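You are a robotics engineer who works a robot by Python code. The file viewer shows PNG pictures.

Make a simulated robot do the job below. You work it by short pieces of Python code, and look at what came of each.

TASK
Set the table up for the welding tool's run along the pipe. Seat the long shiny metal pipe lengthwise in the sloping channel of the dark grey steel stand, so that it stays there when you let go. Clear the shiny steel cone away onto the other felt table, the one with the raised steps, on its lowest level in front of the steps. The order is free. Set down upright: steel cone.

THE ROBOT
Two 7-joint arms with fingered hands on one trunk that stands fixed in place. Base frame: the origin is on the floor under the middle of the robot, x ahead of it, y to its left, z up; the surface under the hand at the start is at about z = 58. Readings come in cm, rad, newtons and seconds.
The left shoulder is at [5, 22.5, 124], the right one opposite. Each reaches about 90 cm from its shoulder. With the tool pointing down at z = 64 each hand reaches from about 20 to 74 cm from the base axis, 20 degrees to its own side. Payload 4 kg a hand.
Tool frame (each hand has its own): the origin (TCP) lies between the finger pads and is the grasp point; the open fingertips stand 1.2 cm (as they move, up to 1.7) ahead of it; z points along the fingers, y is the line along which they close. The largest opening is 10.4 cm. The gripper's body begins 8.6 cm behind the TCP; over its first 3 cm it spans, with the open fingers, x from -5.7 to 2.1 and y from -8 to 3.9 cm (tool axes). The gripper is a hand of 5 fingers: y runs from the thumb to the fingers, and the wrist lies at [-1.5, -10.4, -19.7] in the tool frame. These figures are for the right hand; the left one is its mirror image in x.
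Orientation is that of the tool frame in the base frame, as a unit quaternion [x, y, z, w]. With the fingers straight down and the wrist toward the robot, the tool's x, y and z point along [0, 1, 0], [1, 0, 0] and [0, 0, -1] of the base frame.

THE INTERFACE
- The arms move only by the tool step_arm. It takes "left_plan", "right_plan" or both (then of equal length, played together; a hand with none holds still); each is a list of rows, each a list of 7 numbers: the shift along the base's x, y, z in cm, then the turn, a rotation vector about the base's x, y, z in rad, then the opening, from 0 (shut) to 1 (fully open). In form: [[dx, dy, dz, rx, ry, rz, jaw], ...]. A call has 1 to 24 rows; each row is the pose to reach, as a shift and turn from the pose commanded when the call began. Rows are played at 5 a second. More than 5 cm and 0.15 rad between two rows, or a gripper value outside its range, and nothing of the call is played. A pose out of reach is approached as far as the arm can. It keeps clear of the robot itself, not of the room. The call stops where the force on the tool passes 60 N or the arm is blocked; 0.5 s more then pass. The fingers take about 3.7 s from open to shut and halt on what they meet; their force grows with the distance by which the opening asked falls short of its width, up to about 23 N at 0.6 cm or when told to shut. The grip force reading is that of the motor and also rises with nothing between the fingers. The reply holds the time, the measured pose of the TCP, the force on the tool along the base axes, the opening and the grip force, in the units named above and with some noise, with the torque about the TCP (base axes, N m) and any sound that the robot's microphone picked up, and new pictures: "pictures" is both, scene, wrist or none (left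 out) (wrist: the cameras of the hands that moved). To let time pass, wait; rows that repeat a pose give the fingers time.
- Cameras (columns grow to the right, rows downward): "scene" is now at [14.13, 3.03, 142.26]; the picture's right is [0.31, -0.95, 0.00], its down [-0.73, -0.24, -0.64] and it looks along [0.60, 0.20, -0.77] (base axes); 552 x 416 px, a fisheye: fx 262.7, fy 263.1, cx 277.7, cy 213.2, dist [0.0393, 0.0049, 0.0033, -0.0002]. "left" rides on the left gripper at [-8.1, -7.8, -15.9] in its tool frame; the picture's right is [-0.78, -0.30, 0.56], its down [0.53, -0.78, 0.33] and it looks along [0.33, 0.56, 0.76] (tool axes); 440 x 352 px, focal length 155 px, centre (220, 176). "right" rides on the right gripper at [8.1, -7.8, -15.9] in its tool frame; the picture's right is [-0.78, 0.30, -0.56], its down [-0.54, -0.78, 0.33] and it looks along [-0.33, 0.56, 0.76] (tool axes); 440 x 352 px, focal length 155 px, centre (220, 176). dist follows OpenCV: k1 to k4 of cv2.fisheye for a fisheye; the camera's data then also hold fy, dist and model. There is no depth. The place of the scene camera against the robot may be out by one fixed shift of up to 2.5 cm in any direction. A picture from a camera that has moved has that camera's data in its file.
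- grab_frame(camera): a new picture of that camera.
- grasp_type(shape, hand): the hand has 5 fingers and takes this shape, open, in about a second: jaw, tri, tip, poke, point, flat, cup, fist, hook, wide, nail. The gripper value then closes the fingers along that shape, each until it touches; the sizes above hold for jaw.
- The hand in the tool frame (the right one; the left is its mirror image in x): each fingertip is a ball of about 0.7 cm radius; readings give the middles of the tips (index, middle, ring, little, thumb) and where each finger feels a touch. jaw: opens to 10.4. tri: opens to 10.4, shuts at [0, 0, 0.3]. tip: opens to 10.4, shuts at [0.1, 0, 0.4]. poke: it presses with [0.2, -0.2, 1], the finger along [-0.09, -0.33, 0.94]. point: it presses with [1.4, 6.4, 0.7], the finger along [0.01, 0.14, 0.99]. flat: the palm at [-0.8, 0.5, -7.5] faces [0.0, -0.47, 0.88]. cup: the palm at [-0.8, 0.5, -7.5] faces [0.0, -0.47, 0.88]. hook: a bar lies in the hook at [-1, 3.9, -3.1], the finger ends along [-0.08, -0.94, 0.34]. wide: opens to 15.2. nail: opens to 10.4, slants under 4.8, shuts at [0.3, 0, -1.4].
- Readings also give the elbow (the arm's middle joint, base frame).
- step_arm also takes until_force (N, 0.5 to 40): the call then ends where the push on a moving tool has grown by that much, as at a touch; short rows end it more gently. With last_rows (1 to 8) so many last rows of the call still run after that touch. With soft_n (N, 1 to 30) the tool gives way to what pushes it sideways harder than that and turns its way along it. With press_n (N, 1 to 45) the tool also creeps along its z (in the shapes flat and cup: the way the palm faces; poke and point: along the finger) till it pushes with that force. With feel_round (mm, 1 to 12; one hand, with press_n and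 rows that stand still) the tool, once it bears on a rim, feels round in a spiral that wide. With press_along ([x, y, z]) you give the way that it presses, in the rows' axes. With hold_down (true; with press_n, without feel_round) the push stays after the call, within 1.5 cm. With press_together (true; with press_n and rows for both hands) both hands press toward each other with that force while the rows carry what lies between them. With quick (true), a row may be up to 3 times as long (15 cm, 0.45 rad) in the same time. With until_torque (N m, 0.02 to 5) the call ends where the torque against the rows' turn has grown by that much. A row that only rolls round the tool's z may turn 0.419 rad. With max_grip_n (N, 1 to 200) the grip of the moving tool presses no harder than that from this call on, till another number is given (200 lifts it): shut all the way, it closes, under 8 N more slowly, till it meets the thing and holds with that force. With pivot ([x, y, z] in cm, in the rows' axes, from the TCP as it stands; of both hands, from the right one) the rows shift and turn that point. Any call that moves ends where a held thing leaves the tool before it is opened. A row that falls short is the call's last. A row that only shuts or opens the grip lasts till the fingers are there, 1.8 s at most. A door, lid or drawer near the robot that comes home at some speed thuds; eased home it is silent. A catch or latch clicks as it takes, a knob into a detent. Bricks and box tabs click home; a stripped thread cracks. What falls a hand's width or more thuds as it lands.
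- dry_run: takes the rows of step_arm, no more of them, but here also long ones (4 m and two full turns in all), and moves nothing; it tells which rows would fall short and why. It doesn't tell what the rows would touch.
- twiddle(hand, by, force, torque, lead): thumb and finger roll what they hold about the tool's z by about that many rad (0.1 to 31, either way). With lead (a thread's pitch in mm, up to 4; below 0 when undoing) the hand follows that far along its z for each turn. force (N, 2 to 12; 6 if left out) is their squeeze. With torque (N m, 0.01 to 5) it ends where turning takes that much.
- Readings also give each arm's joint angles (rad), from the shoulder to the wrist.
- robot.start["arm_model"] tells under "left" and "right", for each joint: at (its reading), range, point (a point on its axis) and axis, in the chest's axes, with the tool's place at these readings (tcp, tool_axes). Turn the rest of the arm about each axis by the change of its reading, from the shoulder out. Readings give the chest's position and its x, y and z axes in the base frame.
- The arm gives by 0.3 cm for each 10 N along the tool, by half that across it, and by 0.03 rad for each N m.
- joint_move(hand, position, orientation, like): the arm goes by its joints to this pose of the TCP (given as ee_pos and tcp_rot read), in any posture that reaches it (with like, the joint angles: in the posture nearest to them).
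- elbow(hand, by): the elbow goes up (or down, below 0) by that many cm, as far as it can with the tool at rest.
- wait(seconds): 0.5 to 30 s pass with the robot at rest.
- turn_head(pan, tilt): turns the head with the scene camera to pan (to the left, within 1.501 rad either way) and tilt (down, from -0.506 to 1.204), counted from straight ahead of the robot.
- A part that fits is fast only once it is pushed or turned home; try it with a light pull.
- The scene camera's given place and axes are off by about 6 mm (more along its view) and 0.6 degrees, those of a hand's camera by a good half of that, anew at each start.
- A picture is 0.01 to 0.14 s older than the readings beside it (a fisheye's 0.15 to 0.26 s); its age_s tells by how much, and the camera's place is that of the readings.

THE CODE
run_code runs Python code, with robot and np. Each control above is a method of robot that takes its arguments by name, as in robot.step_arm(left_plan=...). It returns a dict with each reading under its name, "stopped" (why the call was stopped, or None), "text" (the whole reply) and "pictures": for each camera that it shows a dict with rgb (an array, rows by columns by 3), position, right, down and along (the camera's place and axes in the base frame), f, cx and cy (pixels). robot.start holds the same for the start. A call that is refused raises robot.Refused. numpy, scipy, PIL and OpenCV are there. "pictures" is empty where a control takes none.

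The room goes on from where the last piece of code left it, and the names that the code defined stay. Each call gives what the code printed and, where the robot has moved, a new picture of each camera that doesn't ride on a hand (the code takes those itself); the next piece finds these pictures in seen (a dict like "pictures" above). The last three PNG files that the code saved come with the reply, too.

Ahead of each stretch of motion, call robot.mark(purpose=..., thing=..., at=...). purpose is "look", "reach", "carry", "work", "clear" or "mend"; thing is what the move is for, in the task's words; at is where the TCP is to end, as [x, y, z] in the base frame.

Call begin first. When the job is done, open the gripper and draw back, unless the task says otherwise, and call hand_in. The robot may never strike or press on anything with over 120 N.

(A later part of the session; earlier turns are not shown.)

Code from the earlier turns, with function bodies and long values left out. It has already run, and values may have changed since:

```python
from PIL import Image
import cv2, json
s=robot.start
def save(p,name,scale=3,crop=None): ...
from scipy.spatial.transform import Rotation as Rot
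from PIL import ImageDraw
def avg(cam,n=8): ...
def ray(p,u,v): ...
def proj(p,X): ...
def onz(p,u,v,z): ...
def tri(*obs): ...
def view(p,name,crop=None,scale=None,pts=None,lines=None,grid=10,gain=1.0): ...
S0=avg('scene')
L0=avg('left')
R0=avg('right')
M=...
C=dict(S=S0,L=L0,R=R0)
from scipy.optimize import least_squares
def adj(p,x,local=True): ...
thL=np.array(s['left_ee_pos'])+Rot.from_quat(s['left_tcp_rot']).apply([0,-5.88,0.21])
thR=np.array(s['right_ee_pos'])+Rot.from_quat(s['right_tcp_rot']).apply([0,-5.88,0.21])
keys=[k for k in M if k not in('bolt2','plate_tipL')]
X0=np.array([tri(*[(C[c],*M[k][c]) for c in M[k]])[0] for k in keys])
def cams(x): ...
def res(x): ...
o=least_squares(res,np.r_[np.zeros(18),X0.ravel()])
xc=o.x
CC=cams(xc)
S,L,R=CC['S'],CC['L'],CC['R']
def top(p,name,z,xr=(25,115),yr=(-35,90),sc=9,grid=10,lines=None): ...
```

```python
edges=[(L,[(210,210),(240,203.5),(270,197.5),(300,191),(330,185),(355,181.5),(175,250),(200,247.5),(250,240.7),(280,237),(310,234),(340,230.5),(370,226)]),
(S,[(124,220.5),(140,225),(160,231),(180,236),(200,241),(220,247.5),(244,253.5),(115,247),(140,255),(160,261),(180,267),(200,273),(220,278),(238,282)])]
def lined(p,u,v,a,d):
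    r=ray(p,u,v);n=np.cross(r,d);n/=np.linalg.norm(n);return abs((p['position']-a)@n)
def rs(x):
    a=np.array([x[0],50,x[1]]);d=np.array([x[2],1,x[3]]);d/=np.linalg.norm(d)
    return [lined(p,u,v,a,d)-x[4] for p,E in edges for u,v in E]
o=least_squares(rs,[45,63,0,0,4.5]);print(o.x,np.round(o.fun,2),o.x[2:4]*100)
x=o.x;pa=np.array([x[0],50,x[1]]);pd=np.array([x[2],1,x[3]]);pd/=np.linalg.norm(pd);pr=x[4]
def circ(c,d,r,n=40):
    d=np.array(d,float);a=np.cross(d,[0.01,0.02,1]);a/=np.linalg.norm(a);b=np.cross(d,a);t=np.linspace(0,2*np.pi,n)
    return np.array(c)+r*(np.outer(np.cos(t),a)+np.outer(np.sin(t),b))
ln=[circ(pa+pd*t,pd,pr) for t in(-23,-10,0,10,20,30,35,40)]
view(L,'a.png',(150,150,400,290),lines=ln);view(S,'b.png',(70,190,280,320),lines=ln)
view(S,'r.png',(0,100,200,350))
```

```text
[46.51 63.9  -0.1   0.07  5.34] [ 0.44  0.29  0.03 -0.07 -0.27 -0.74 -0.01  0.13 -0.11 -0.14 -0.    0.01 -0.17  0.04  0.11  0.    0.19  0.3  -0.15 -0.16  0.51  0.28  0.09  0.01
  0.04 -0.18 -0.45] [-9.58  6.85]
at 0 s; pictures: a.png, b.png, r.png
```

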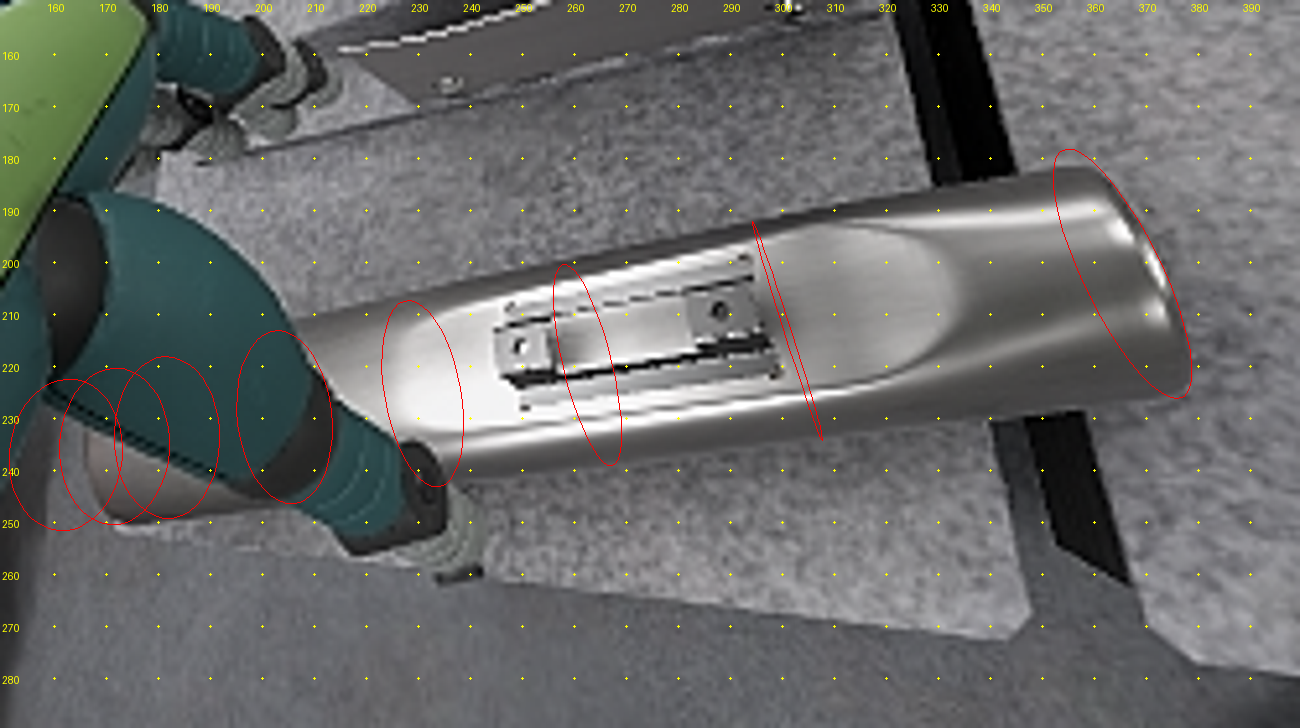

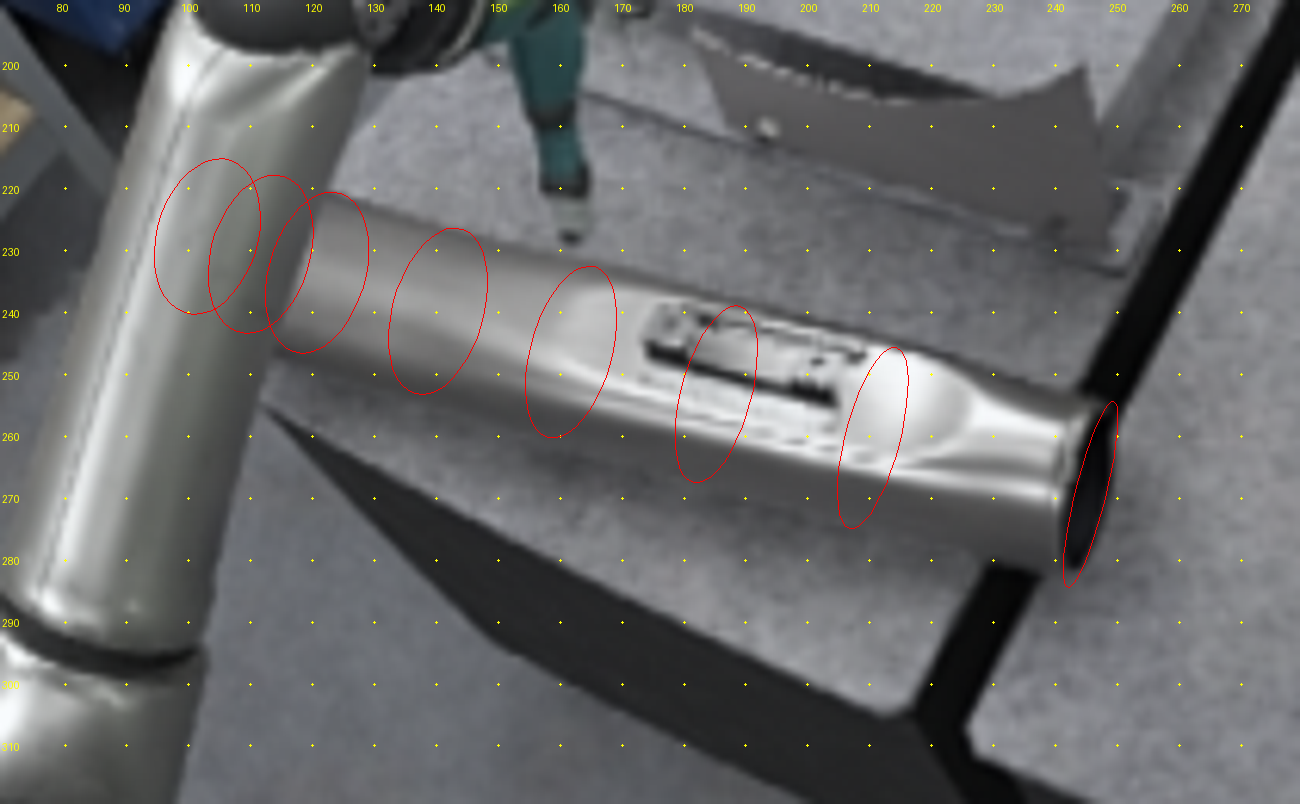

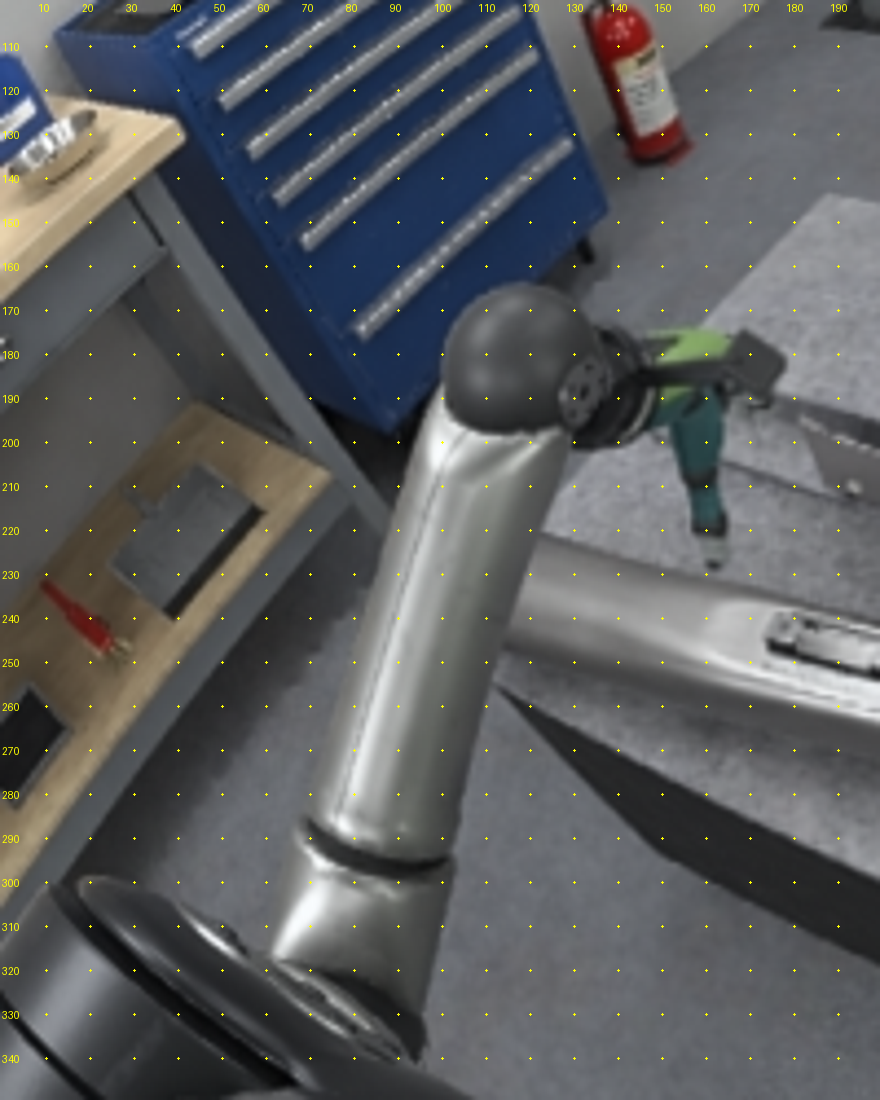

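```python
def lined2(p,u,v,a,d):
    r=ray(p,u,v);n=np.cross(r,d);n/=np.linalg.norm(n)
    t=np.linalg.lstsq(np.c_[d,-r],p['position']-a,rcond=None)[0][0]
    return (p['position']-a)@n,t
def rs(x):
    a=np.array([x[0],50,x[1]]);d=np.array([x[2],1,x[3]]);d/=np.linalg.norm(d);r=[]
    for p,E in edges:
        for u,v in E:
            e,t=lined2(p,u,v,a,d);r.append(abs(e)-x[4]-x[5]*t)
    return r+[(x[1]-x[4]-57.7)*.5,(x[3]-x[5])*20]
o=least_squares(rs,[45,63,0,0,4.5,0]);print(o.x.round(4).tolist(),np.round(o.fun,2))
x=o.x;pa=np.array([x[0],50,x[1]]);pd=np.array([x[2],1,x[3]]);pd/=np.linalg.norm(pd)
for p,E in edges:
    print(np.array([lined2(p,u,v,pa,pd) for u,v in E]).T)
# channel rails: lines from planes of two cameras
def plane(p,a,b):
    n=np.cross(ray(p,*a),ray(p,*b));n/=np.linalg.norm(n);return n,n@p['position']
def fitline(obs,x0):
    def f(x):
        a=np.array([x[0],10,x[1]]);d=np.array([x[2],-1,x[3]]);d/=np.linalg.norm(d)
        return [lined2(p,u,v,a,d)[0] for p,E in obs for u,v in E]
    o=least_squares(f,x0);x=o.x;d=np.array([x[2],-1,x[3]]);d/=np.linalg.norm(d)
    return np.array([x[0],10,x[1]]),d,o.fun
far=fitline([(S,[(285.5,249.2),(310,234),(330,221.7),(345,212.5)]),(R,[(105.3,176.5),(180,180.5),(250,184.7)]),(L,[(395.8,141),(439,84.5)])],[68,62,1,.3]);print(far)
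near=fitline([(S,[(291.3,258.7),(354,222.8),(372,211)]),(R,[(100.7,196.5),(240,200.5)]),(L,[(424.5,148.8),(439,129)])],[63,62,1,.3]);print(near)
for a,d,_ in(far,near):print(np.degrees(np.arctan2(d[1],d[0])),np.degrees(np.arcsin(d[2])))
view(S,'a.png',(275,195,395,270),gain=2);view(R,'r.png',(90,165,280,220),gain=1.5);view(L,'b.png',(380,70,440,160),gain=2)
```

```text
[46.6472, 63.5422, -0.0773, 0.0161, 5.3857, 0.016] [ 0.05  0.11  0.02  0.07 -0.   -0.37  0.05  0.2  -0.04 -0.06  0.08  0.09 -0.09 -0.2  -0.06 -0.1   0.16  0.34 -0.06  0.01 -0.1  -0.1  -0.13 -0.05
  0.12  0.05 -0.1   0.23  0.  ]
[[  5.71   5.59   5.35   5.28   5.1    4.65  -6.01  -5.96  -5.43  -5.27  -5.29  -5.21  -4.95]
 [ 17.4    5.88  -3.5  -11.36 -17.97 -22.66  35.68  23.54   5.07  -3.45 -10.56 -16.64 -21.95]]
[[  5.69   5.69   5.5    5.61   5.66   5.13   5.05  -5.8   -5.59  -5.41  -5.35  -5.39  -5.2   -4.94]
 [ 31.86  23.13  13.13   4.08  -4.31 -12.31 -21.27  32.5   19.11   9.57   0.79  -7.4  -15.04 -21.58]]
(array([69.65, 10.  , 62.23]), array([ 0.69, -0.68,  0.26]), array([ 0.01, -0.1 , -0.08, -0.01,  0.12,  0.04,  0.09,  0.02, -0.09]))
(array([63.02, 10.  , 60.54]), array([ 0.71, -0.68,  0.16]), array([-0.1 ,  0.15, -0.13,  0.1 ,  0.04,  0.06, -0.12]))
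-44.60687747079201 15.053626430821721
-43.715194870066455 9.102742930376726
at 0 s; pictures: a.png, r.png, b.png
```

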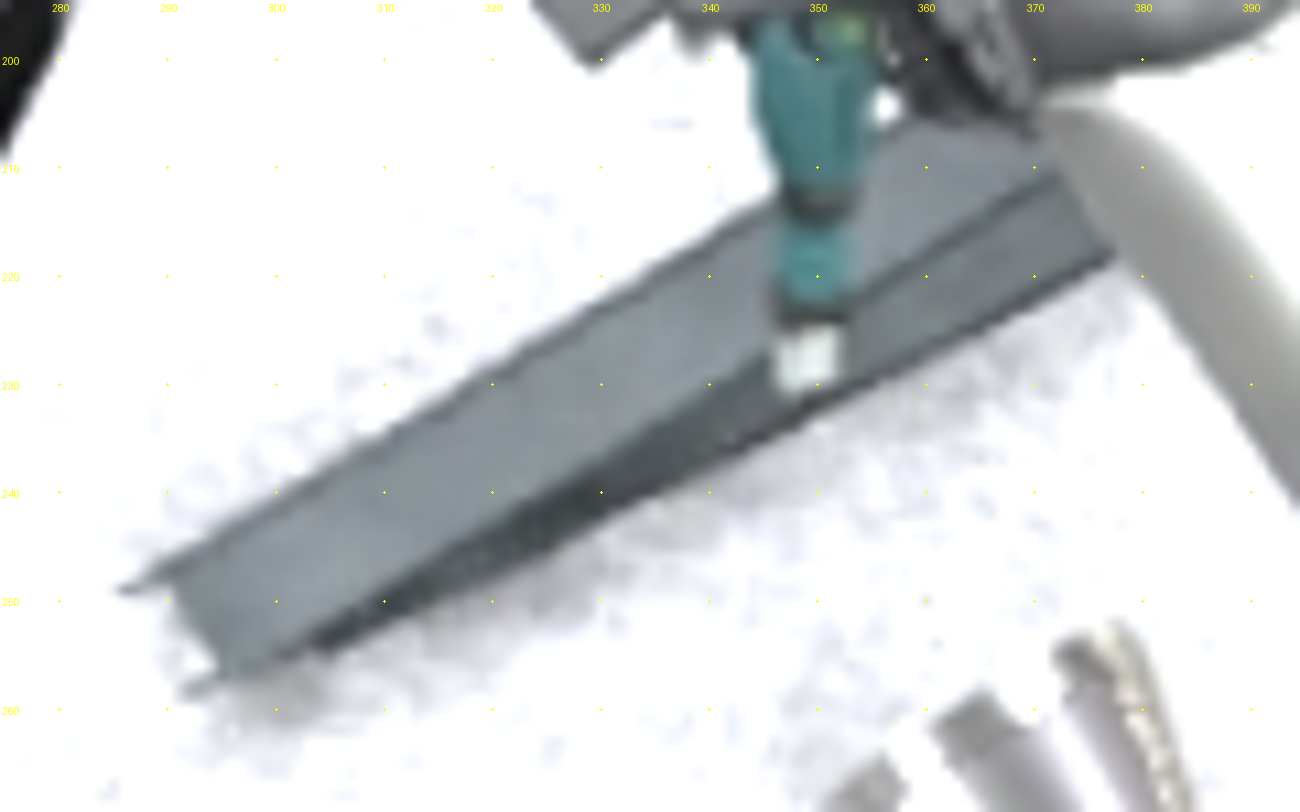

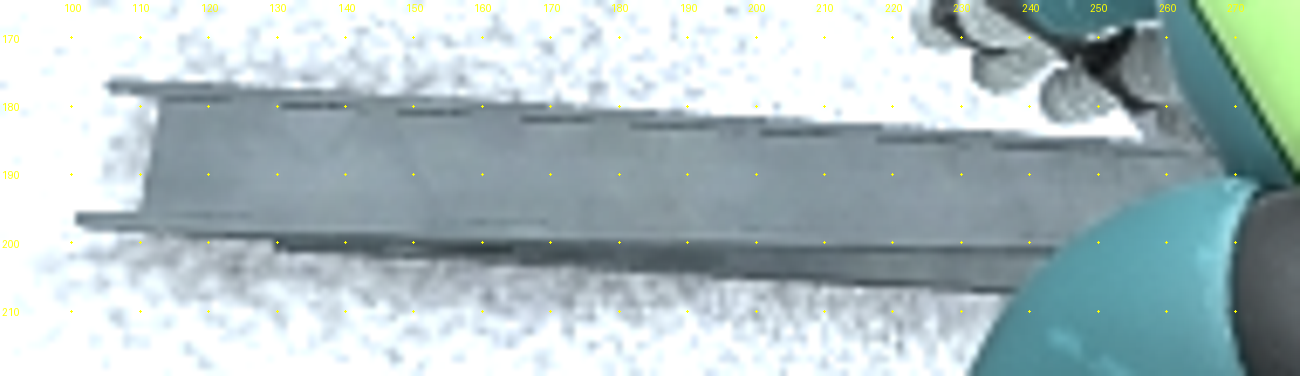

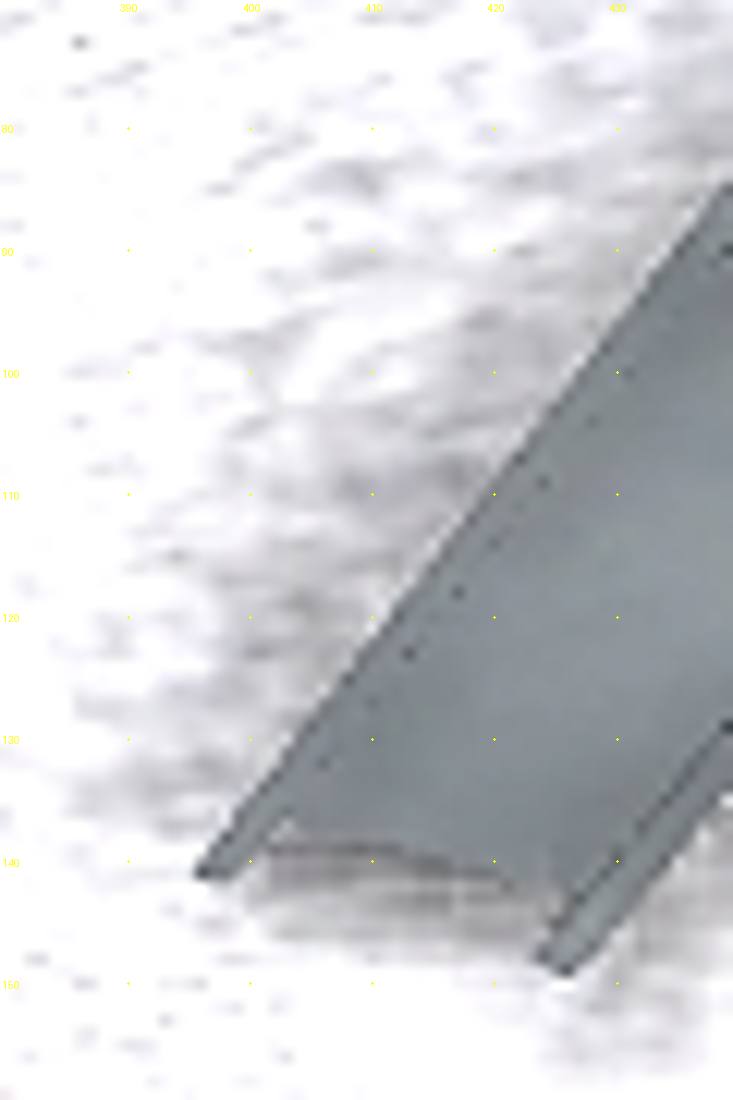

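```python
def cone_model(x):
    cx,cy,yaw,R1,h1,Lc,r2,h2=x;H=h1+Lc+h2
    pit=np.arctan2(R1-r2,Lc+h2)
    n=np.array([np.cos(yaw)*np.cos(pit),np.sin(yaw)*np.cos(pit),-np.sin(pit)])
    c1=np.array([cx,cy,58+R1*np.cos(pit)]);c0=c1-n*h1
    return c0,n,[(0,R1),(h1,R1),(h1+Lc,r2),(H,r2)]
from scipy.spatial import ConvexHull
def dpoly(P,q):
    A=P[:-1];B=P[1:];t=np.clip(((q-A)*(B-A)).sum(1)/(((B-A)**2).sum(1)+1e-12),0,1);return np.linalg.norm(A+t[:,None]*(B-A)-q,axis=1).min()
def hull(P): h=ConvexHull(P).vertices;return P[np.r_[h,h[0]]]
cobs=[(R,(0,),[(171,264),(180,266.8),(190,267.5),(200,267.3),(210,266),(192,257),(180,259)]),(R,(1,),[(180,275.8),(190,276.5),(200,276.3),(210,275)]),
(R,(2,),[(190,344),(196,344.5)]),(R,(1,2),[(173,282),(177,303),(183,336),(219.5,280),(213.5,305),(205.5,337)]),(R,(2,3),[(183.5,349),(204.5,349)]),
(S,(0,),[(352,266.5),(358,262),(368,255.3),(375,252.3)]),(S,(1,),[(360,266),(370,260)]),(S,(2,),[(386,295),(389.5,293)]),(S,(3,),[(392,306),(395,303.7),(397.3,301)]),(S,(1,2),[(382.5,262),(387,276),(391,288)])]
def f(x):
    c0,n,pr_=cone_model(x);r=[]
    for p,ids,E in cobs:
        P=hull(np.vstack([proj(p,circ(c0+n*pr_[i][0],n,pr_[i][1],80)) for i in ids]))
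        r+=[dpoly(P,np.array(q)) for q in E]
    return r
o=least_squares(f,[61,-13.5,np.radians(-130),5.6,1.8,13,1.7,3]);print(o.x,np.degrees(o.x[2]),o.fun)
cx_=o.x;c0,cn,cpr=cone_model(o.x);print(c0,cn,cpr,c0+cn*cpr[-1][0])
ln=[circ(c0+cn*t,cn,r) for t,r in cpr]
view(S,'a.png',(335,240,415,320),lines=ln);view(R,'r.png',(150,240,250,352),lines=ln)
AM=s['arm_model'];CH=np.array([0,0,124.])
def fk(h,q,allp=False):
    m=AM[h];Rm=np.eye(3);t=np.zeros(3);pts=[]
    for i in range(7):
        p=np.array(m['point'][i]);a=np.array(m['axis'][i]);pts.append(Rm@p+t+CH)
        Ri=Rot.from_rotvec(a/np.linalg.norm(a)*(q[i]-m['at'][i])).as_matrix()
        t=t+Rm@(p-Ri@p);Rm=Rm@Ri
    P=Rm@np.array(m['tcp'])+t+CH;Rt=Rm@np.array(m['tool_axes']).T
    return (P,Rt,np.array(pts)) if allp else (P,Rt)
for e in(0.035,0.1,0.2,0.3,0.5,0.8):
    q=list(AM['left']['at']);q[3]=e;P,_,pts=fk('left',q,True);print(e,np.linalg.norm(pts[5]-pts[1]),np.linalg.norm(P-pts[5]))
```

```text
[ 61.03 -14.27  -2.32   5.01   3.98  10.39   2.65   4.8 ] -132.7185738109355 [3.73 0.03 0.86 0.82 0.29 1.42 0.78 0.28 3.93 4.5  1.66 0.42 0.39 0.39 0.62 1.64 1.75 0.86 0.18 2.61 1.73 0.83 0.3  0.06 0.2  7.57 6.72 0.29 0.68
 0.08 0.28 1.35 0.94 0.07 0.8 ]
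[ 63.7  -11.39  63.56] [-0.67 -0.73 -0.15] [(0, np.float64(5.006133259405299)), (np.float64(3.9791540568477046), np.float64(5.006133259405299)), (np.float64(14.367187401799828), np.float64(2.645551735270656)), (np.float64(19.16226982508709), np.float64(2.645551735270656))] [ 50.86 -25.3   60.61]
0.035 68.05700472151983 22.365430914695107
0.1 68.11266421884281 22.36543091469512
0.2 68.05794828225672 22.36543091469512
0.3 67.83327013633645 22.36543091469512
0.5 66.87670397637655 22.365430914695107
0.8 64.1949553869863 22.365430914695114
at 0 s; pictures: a.png, r.png
```

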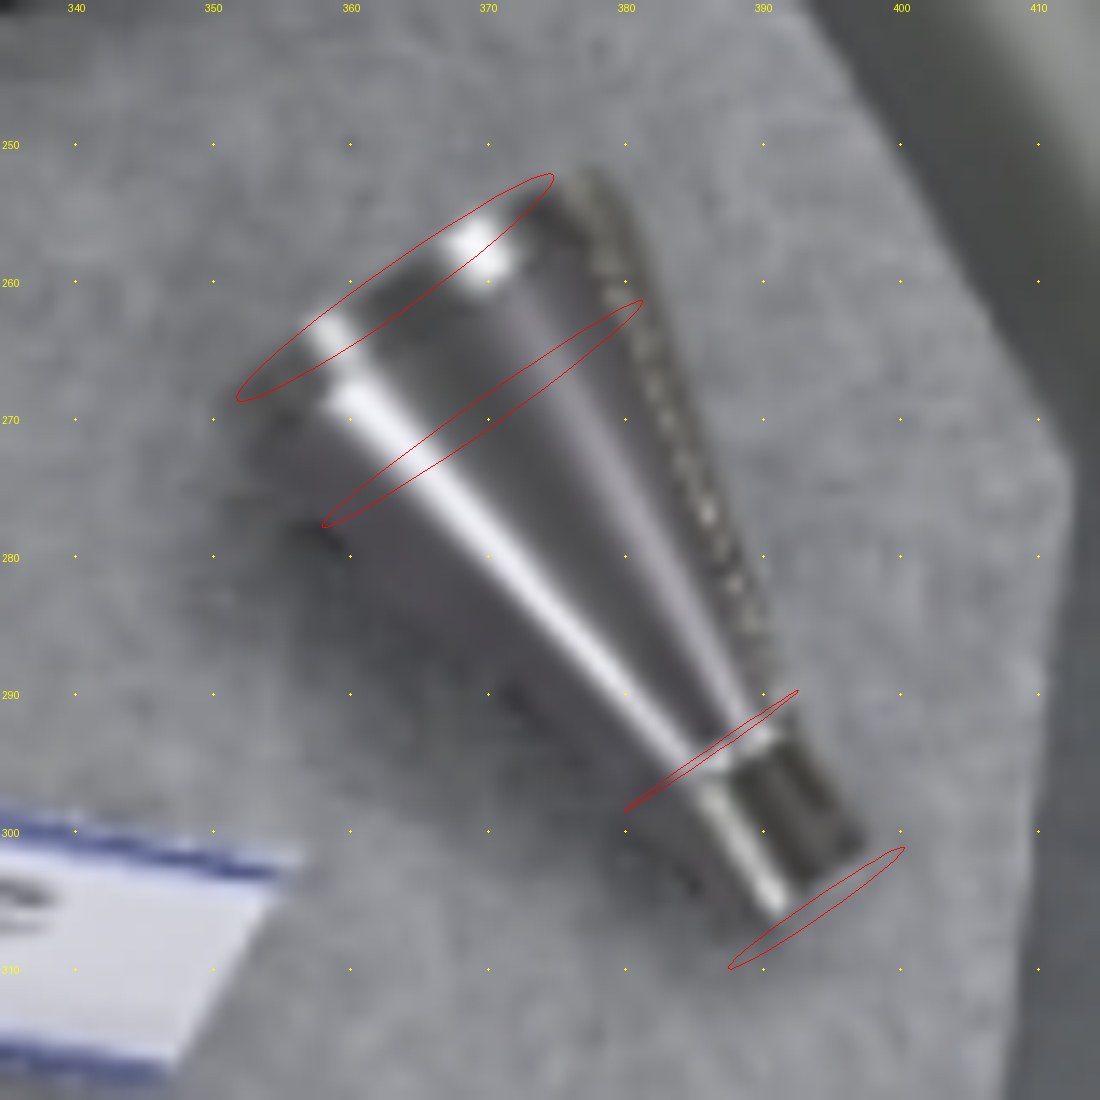

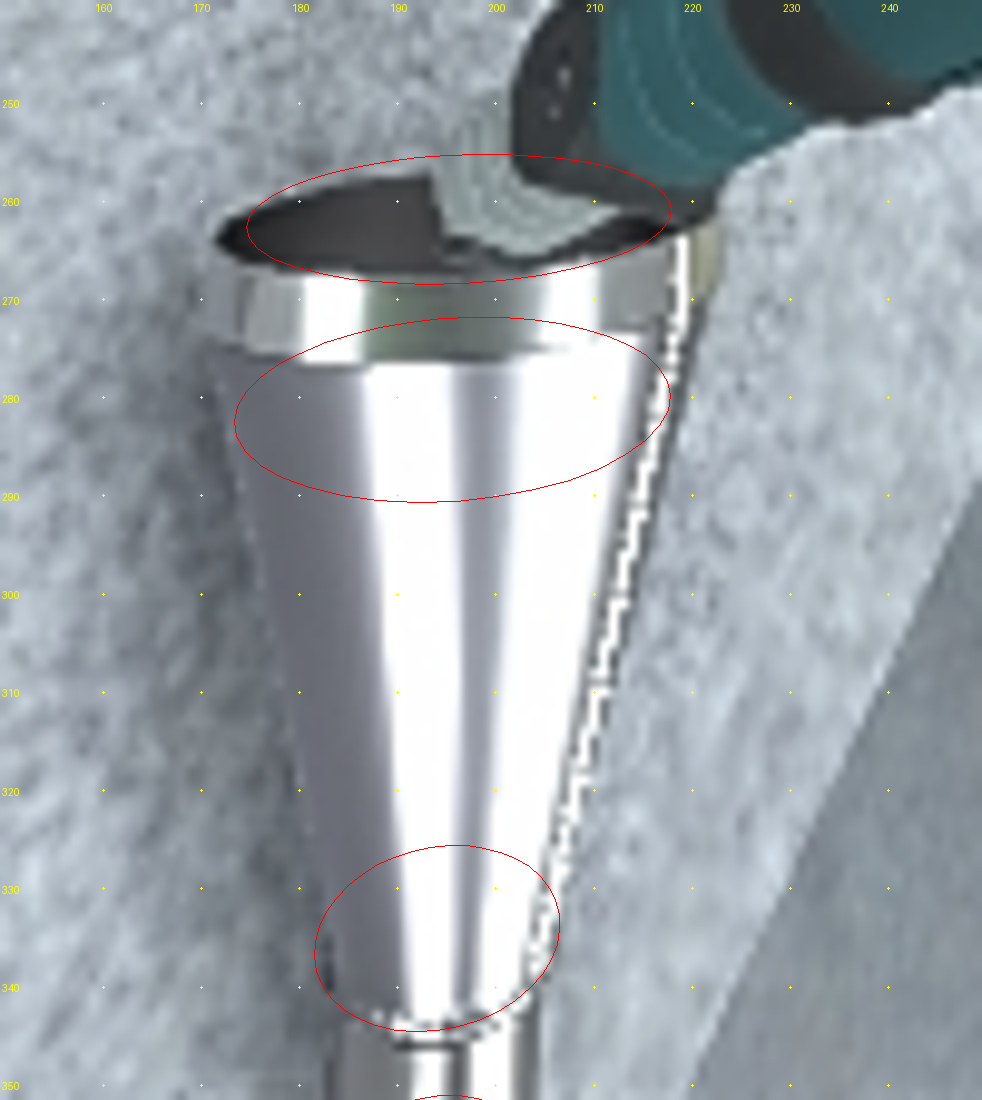

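```python
best=None
rng=np.random.default_rng(0)
for i in range(12):
    x0=np.array([62,-13,np.radians(-132),5.7,1.7,13,2.2,3.5])+rng.normal(size=8)*[.7,.7,.03,.1,.1,.7,.1,.3]
    o=least_squares(f,x0,loss='soft_l1',max_nfev=40)
    if best is None or o.cost<best.cost:best=o
o=best;print(o.cost,o.x,np.degrees(o.x[2]),o.fun)
cx_=o.x;c0,cn,cpr=cone_model(o.x);print(c0,cn,np.array(cpr),c0+cn*cpr[-1][0])
ln=[circ(c0+cn*t,cn,r) for t,r in cpr]
view(S,'a.png',(335,240,415,320),lines=ln,scale=9);view(R,'r.png',(150,240,250,352),lines=ln,scale=7)
```

```text
12.01827408516561 [ 62.89 -12.43  -2.31   5.48   1.55  13.32   2.46   4.08] -132.27599191936784 [2.49 0.18 0.99 1.03 0.69 3.17 2.5  0.31 0.58 0.54 0.05 0.31 0.23 1.42 0.67 0.24 1.74 1.06 0.01 1.1  1.25 0.1  0.25 0.52 0.12 0.08 0.96 0.19 0.22
 0.05 0.26 0.01 1.07 0.05 0.68]
[ 63.92 -11.3   63.66] [-0.66 -0.73 -0.17] [[ 0.    5.48]
 [ 1.55  5.48]
 [14.87  2.46]
 [18.96  2.46]] [ 51.35 -25.12  60.42]
at 0 s; pictures: a.png, r.png
```

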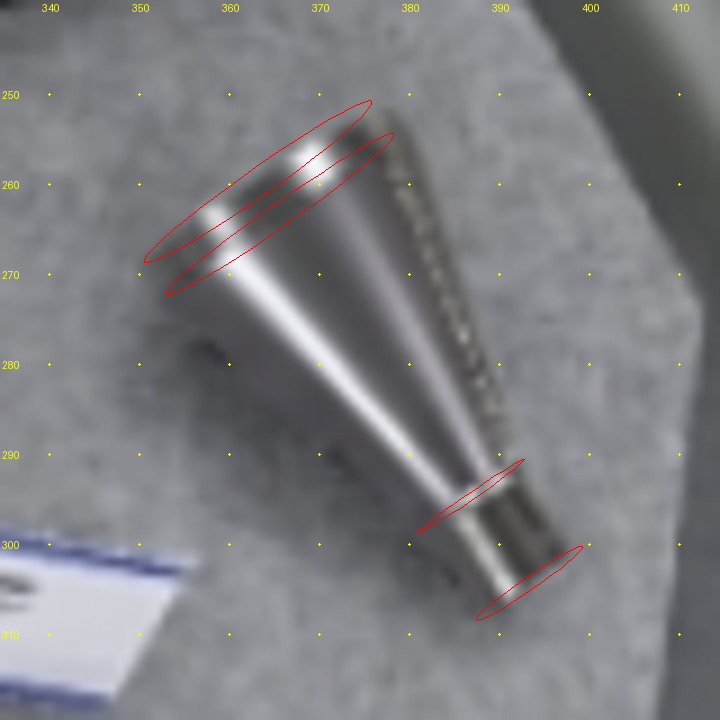

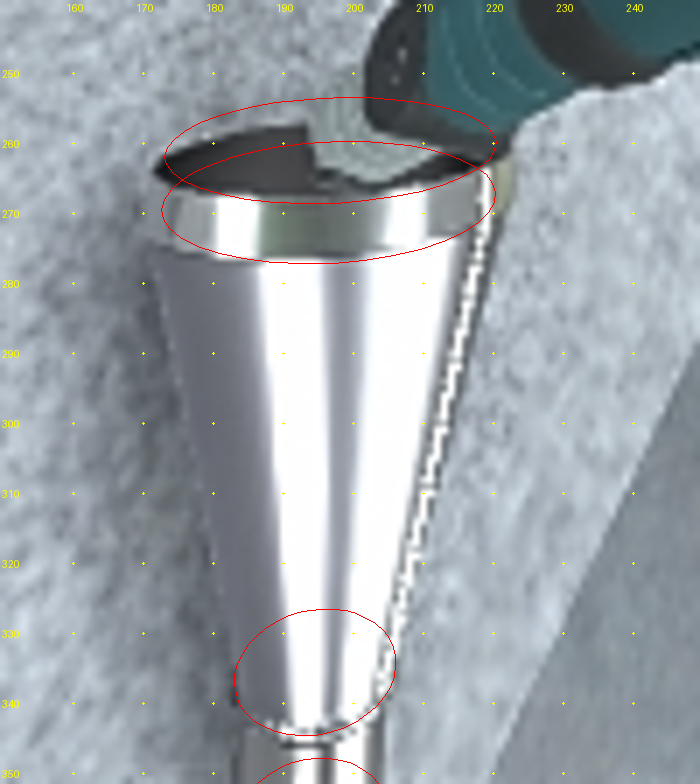

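```python
def cone_model(x):
    cx,cy,yaw,R1,h1,Lc,r2,h2,cz,pit=x;H=h1+Lc+h2
    n=np.array([np.cos(yaw)*np.cos(pit),np.sin(yaw)*np.cos(pit),-np.sin(pit)])
    c1=np.array([cx,cy,cz]);c0=c1-n*h1
    return c0,n,[(0,R1),(h1,R1),(h1+Lc,r2),(H,r2)]
best=None
for i in range(10):
    x0=np.array([62.5,-12.5,np.radians(-132),5.7,1.7,13,2.2,3.5,63.5,.24])+rng.normal(size=10)*[.3,.3,.02,.1,.1,.5,.1,.3,.3,.02]
    o=least_squares(f,x0,loss='soft_l1',max_nfev=40)
    if best is None or o.cost<best.cost:best=o
o=best;print(o.cost,o.x,np.degrees(o.x[[2,9]]),o.fun)
cx_=o.x;c0,cn,cpr=cone_model(o.x);print(c0,cn,np.array(cpr),c0+cn*cpr[-1][0])
ln=[circ(c0+cn*t,cn,r) for t,r in cpr];print([l[:,2].min() for l in ln])
view(S,'a.png',(335,240,415,320),lines=ln,scale=9);view(R,'r.png',(150,240,250,352),lines=ln,scale=7)
```

```text
1.8133099716318997 [ 62.8  -13.11  -2.36   6.01   1.62  12.71   2.22   4.06  62.53   0.07] [-135.21    4.13] [0.49 0.01 0.01 0.02 0.18 0.34 0.04 0.01 0.12 0.02 0.03 0.29 0.3  0.31 0.2  0.26 0.14 0.43 0.49 0.16 0.28 0.75 0.03 0.31 0.69 0.25 0.69 0.01 0.27
 0.37 0.18 0.59 0.2  0.34 0.32]
[ 63.94 -11.97  62.64] [-0.71 -0.7  -0.07] [[ 0.    6.01]
 [ 1.62  6.01]
 [14.33  2.22]
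 [18.39  2.22]] [ 50.93 -24.89  61.32]
[np.float64(56.66223968541996), np.float64(56.545383537897344), np.float64(59.40366003553752), np.float64(59.11125053415547)]
at 0 s; pictures: a.png, r.png
```

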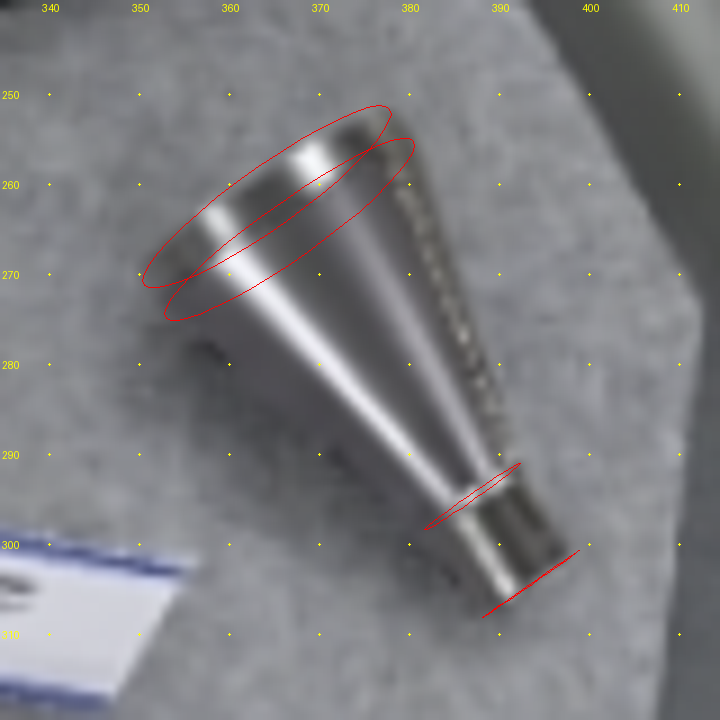

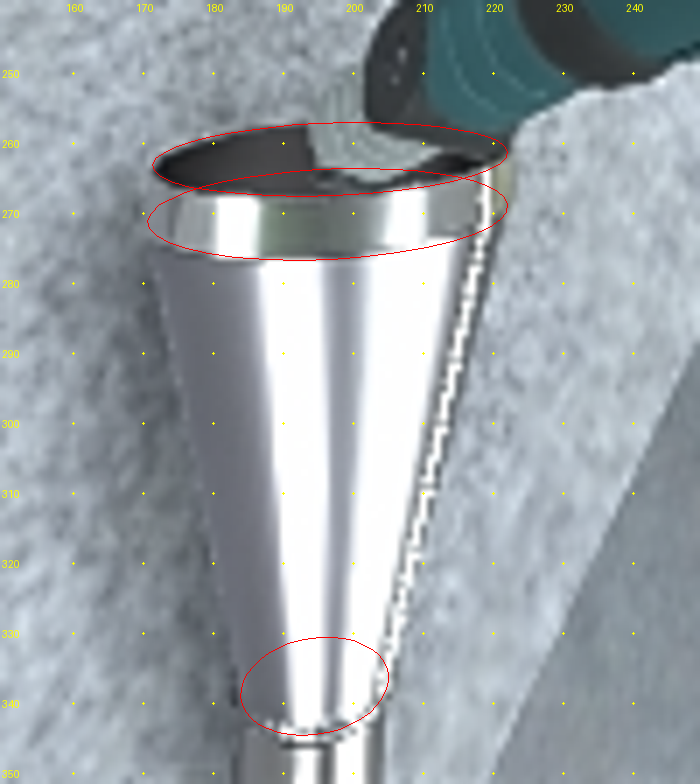

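```python
from scipy.spatial.transform import Slerp, RotationSpline
from scipy.interpolate import PchipInterpolator, CubicSpline
cmd={h:[np.array(s[h+'_ee_pos'],float),Rot.from_quat(s[h+'_tcp_rot']),1.0] for h in('left','right')}
def down(yaw):
    y=np.array([np.cos(np.radians(yaw)),np.sin(np.radians(yaw)),0]);z=np.array([0,0,-1.]);return Rot.from_matrix(np.c_[np.cross(y,z),y,z])
def path(h,wps,n=None,dl=3.5,dr=0.11,start=None):
    st=start or cmd[h]
    P=np.array([st[0]]+[np.array(w[0],float) for w in wps]);Rs=Rot.concatenate([st[1]]+[w[1] for w in wps]);J=np.array([st[2]]+[w[2] for w in wps])
    seg=[max(np.linalg.norm(P[i+1]-P[i])/dl,(Rs[i+1]*Rs[i].inv()).magnitude()/dr,1e-3) for i in range(len(wps))]
    T=np.r_[0,np.cumsum(seg)]
    if n is None:n=max(1,int(np.ceil(T[-1])))
    u=np.arange(1,n+1)/n;u=0.6*u+0.4*(3*u**2-2*u**3);t=np.clip(u*T[-1],0,T[-1])
    if len(wps)>1: p=PchipInterpolator(T,P)(t)
    else: p=P[0]+np.outer(u,P[1]-P[0])
    r=Slerp(T,Rs)(t);j=np.interp(t,T,J)
    return [(p[i],r[i],float(j[i])) for i in range(n)]
def rows(h,ps): return [[*map(float,p-cmd[h][0]),*map(float,(r*cmd[h][1].inv()).as_rotvec()),j] for p,r,j in ps]
last={}
def show(r,hs=('left','right')):
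    print('t',r.get('t'),'stopped:',r['stopped'])
    for l in r['text'].split('\n'):
        if l.startswith(('chest','head','t:')):continue
        if l.startswith(('left_','right_')) and not l.startswith(tuple(hs)):continue
        print('  ',l)
def play(quiet=False,**kw):
    global last
    ps={h:kw.pop(h) for h in('left','right') if h in kw};N=len(next(iter(ps.values())))
    k=int(np.ceil(N/24));sz=int(np.ceil(N/k))
    for i in range(0,N,sz):
        r=robot.step_arm(**{h+'_plan':rows(h,ps[h][i:i+sz]) for h in ps},**kw);last=r
        for h in ps:
            e=ps[h][i:i+sz][-1]
            if r['stopped']: cmd[h]=[np.array(r[h+'_ee_pos'],float),Rot.from_quat(r[h+'_tcp_rot']),e[2]]
            else: cmd[h]=list(e)
        if r['stopped']:break
    if not quiet: show(r,tuple(ps))
    return r
def dry(**ps):
    r=robot.dry_run(**{h+'_plan':rows(h,ps[h]) for h in ps});print(r['text']);return r
def cam(c,n=6):
    p=avg(c,n)
    return adj(p,xc[:6],False) if c=='scene' else adj(p,xc[6:12] if c=='left' else xc[12:18])
robot.mark(purpose='reach',thing='long shiny metal pipe',at=[46.2,55,80])
r=robot.grasp_type(shape='wide',hand='left');show(r,('left',))
pl=path('left',[([46.2,55,80],down(4.4),1)],n=10);prr=path('right',[([52,-33,84],down(0),1)],n=10)
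r=play(left=pl,right=prr)
S1,L1,R1=cam('scene'),cam('left'),cam('right')
view(S1,'a.png',(270,160,430,320));view(L1,'b.png',grid=20);view(R1,'r.png',grid=20)
```

```text
t 0.9 stopped: None
   left_ee_pos: [44.74, 45.57, 92.63]
   left_tcp_rot: [0.569, 0.822, 0.0, 0.0]
   left_wrist_force: [-0.2, 0.3, -0.1]
   left_ft_torque: [0.0, -0.01, -0.02]
   left_grip_width: 14.91
   left_finger_force: 0.1
   left_shape: wide
   left_fingertips: [[-0.6, 8.08, -1.29], [1.1, 8.19, -1.17], [2.77, 7.89, -1.32], [4.52, 7.48, -3.46], [0.08, -8.25, -1.4]]
   left_joint angles: [-0.054, 0.661, 0.328, 2.079, 0.503, -1.513, 0.384]
   left_elbow: [5.34, 44.69, 96.65]
t 3.4 stopped: None
   left_ee_pos: [46.13, 55.06, 79.91]
   left_tcp_rot: [0.677, 0.736, 0.0, 0.0]
   left_wrist_force: [-0.6, 0.7, -0.3]
   left_ft_torque: [0.0, 0.02, -0.03]
   left_grip_width: 15.18
   left_finger_force: 0.1
   left_shape: wide
   left_fingertips: [[-0.57, 8.21, -1.52], [1.06, 8.35, -1.27], [2.82, 8.35, -1.72], [4.55, 7.65, -3.56], [-0.02, -8.31, -1.58]]
   left_joint angles: [-0.106, 0.712, 0.333, 1.555, 0.834, -1.037, -0.209]
   left_elbow: [4.1, 45.89, 98.29]
   right_ee_pos: [51.48, -33.02, 83.77]
   right_tcp_rot: [0.706, 0.708, 0.003, 0.001]
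   right_wrist_force: [0.0, -0.1, 0.4]
   right_ft_torque: [0.03, 0.0, 0.0]
   right_grip_width: 10.41
   right_finger_force: 0.0
   right_shape: jaw
   right_fingertips: [[0.62, 5.82, 0.27], [-1.09, 5.95, 0.45], [-2.83, 5.91, -0.08], [-4.26, 5.73, -1.89], [0.08, -5.86, 0.22]]
   right_joint angles: [0.229, 0.915, -0.457, 1.885, 0.565, -1.068, 0.606]
   right_elbow: [11.48, -49.58, 102.83]
   left joints allow a turn about the tool's z of: [2.618, -3.665]
   right joints allow a turn about the tool's z of: [1.396, -3.491]
at 3 s; pictures: scene, a.png, b.png, r.png
```

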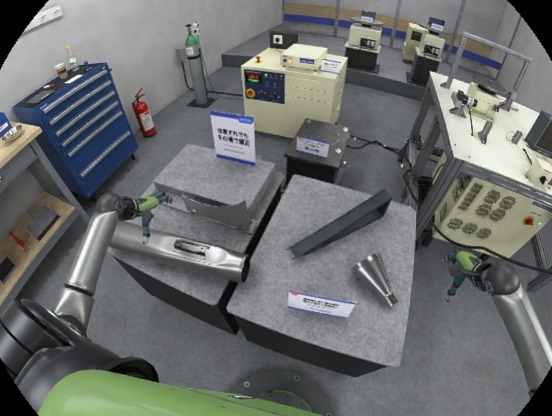

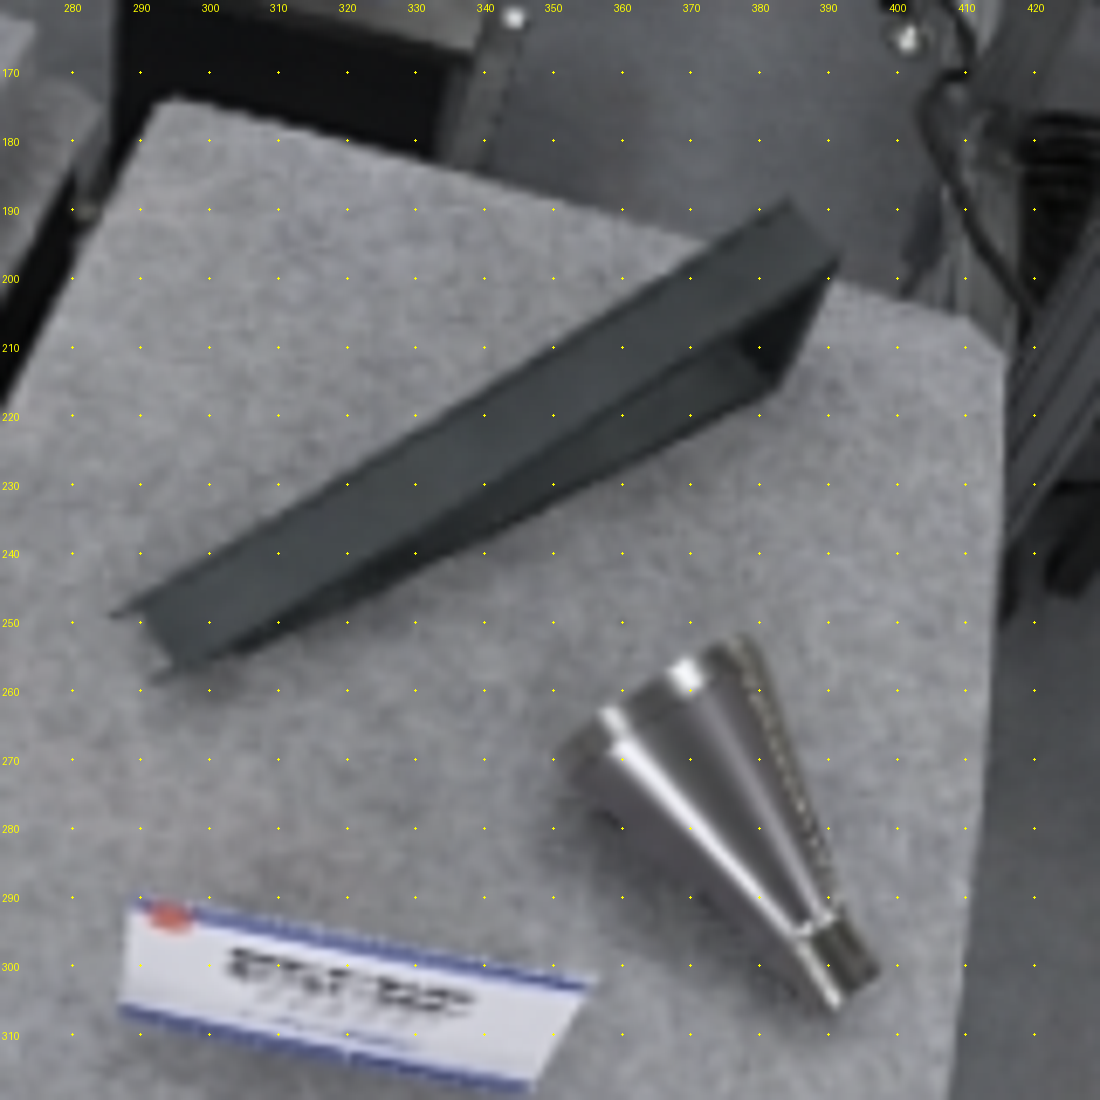

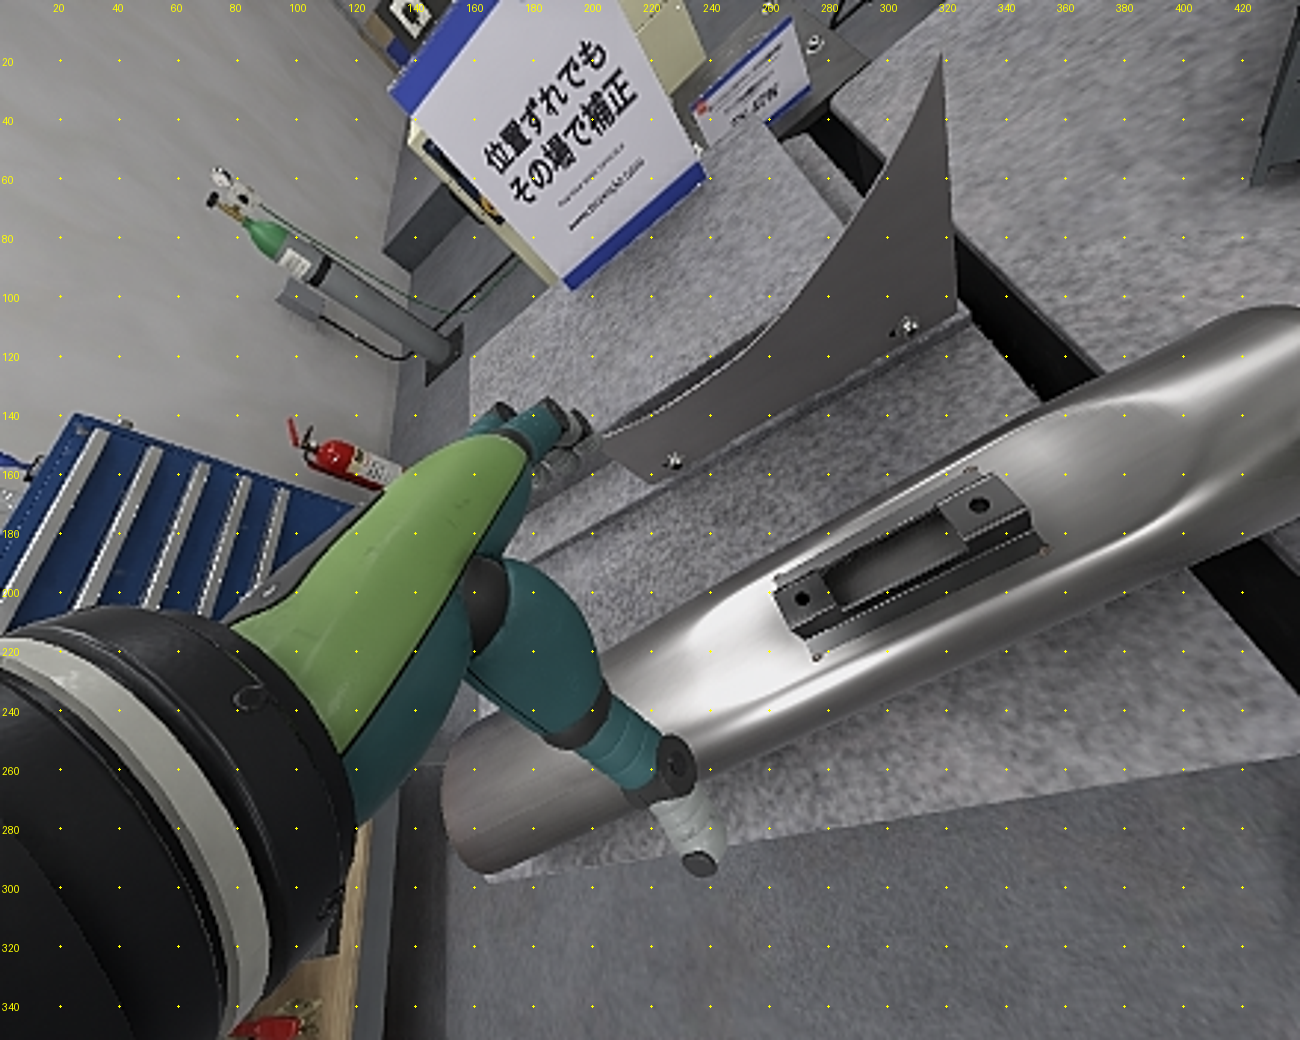

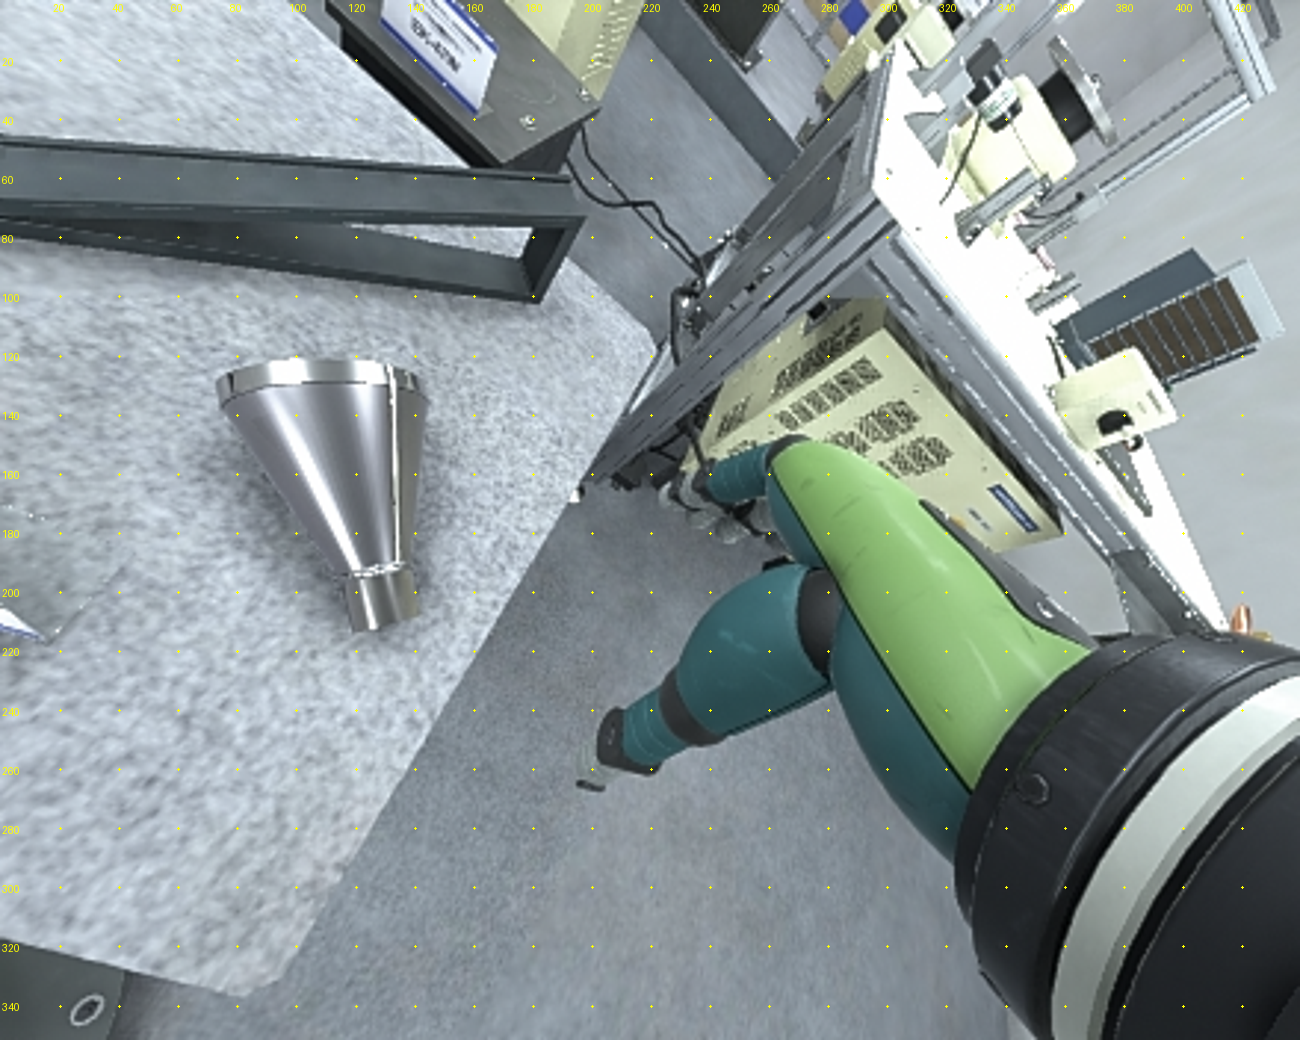

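```python
view(R1,'r.png',(140,40,220,110),gain=1.5,scale=12);view(S1,'a.png',(350,180,400,230),gain=2,scale=16);view(L1,'b.png',(140,0,440,310))
print(R1['position'],L1['position'])
print(np.array([52,-33,84])+down(0).apply([8.1,-7.8,-15.9]))
```

```text
[ 43.83 -24.8   99.57] [38.85 46.19 95.66]
[ 44.2 -24.9  99.9]
at 3 s; pictures: r.png, a.png, b.png
```

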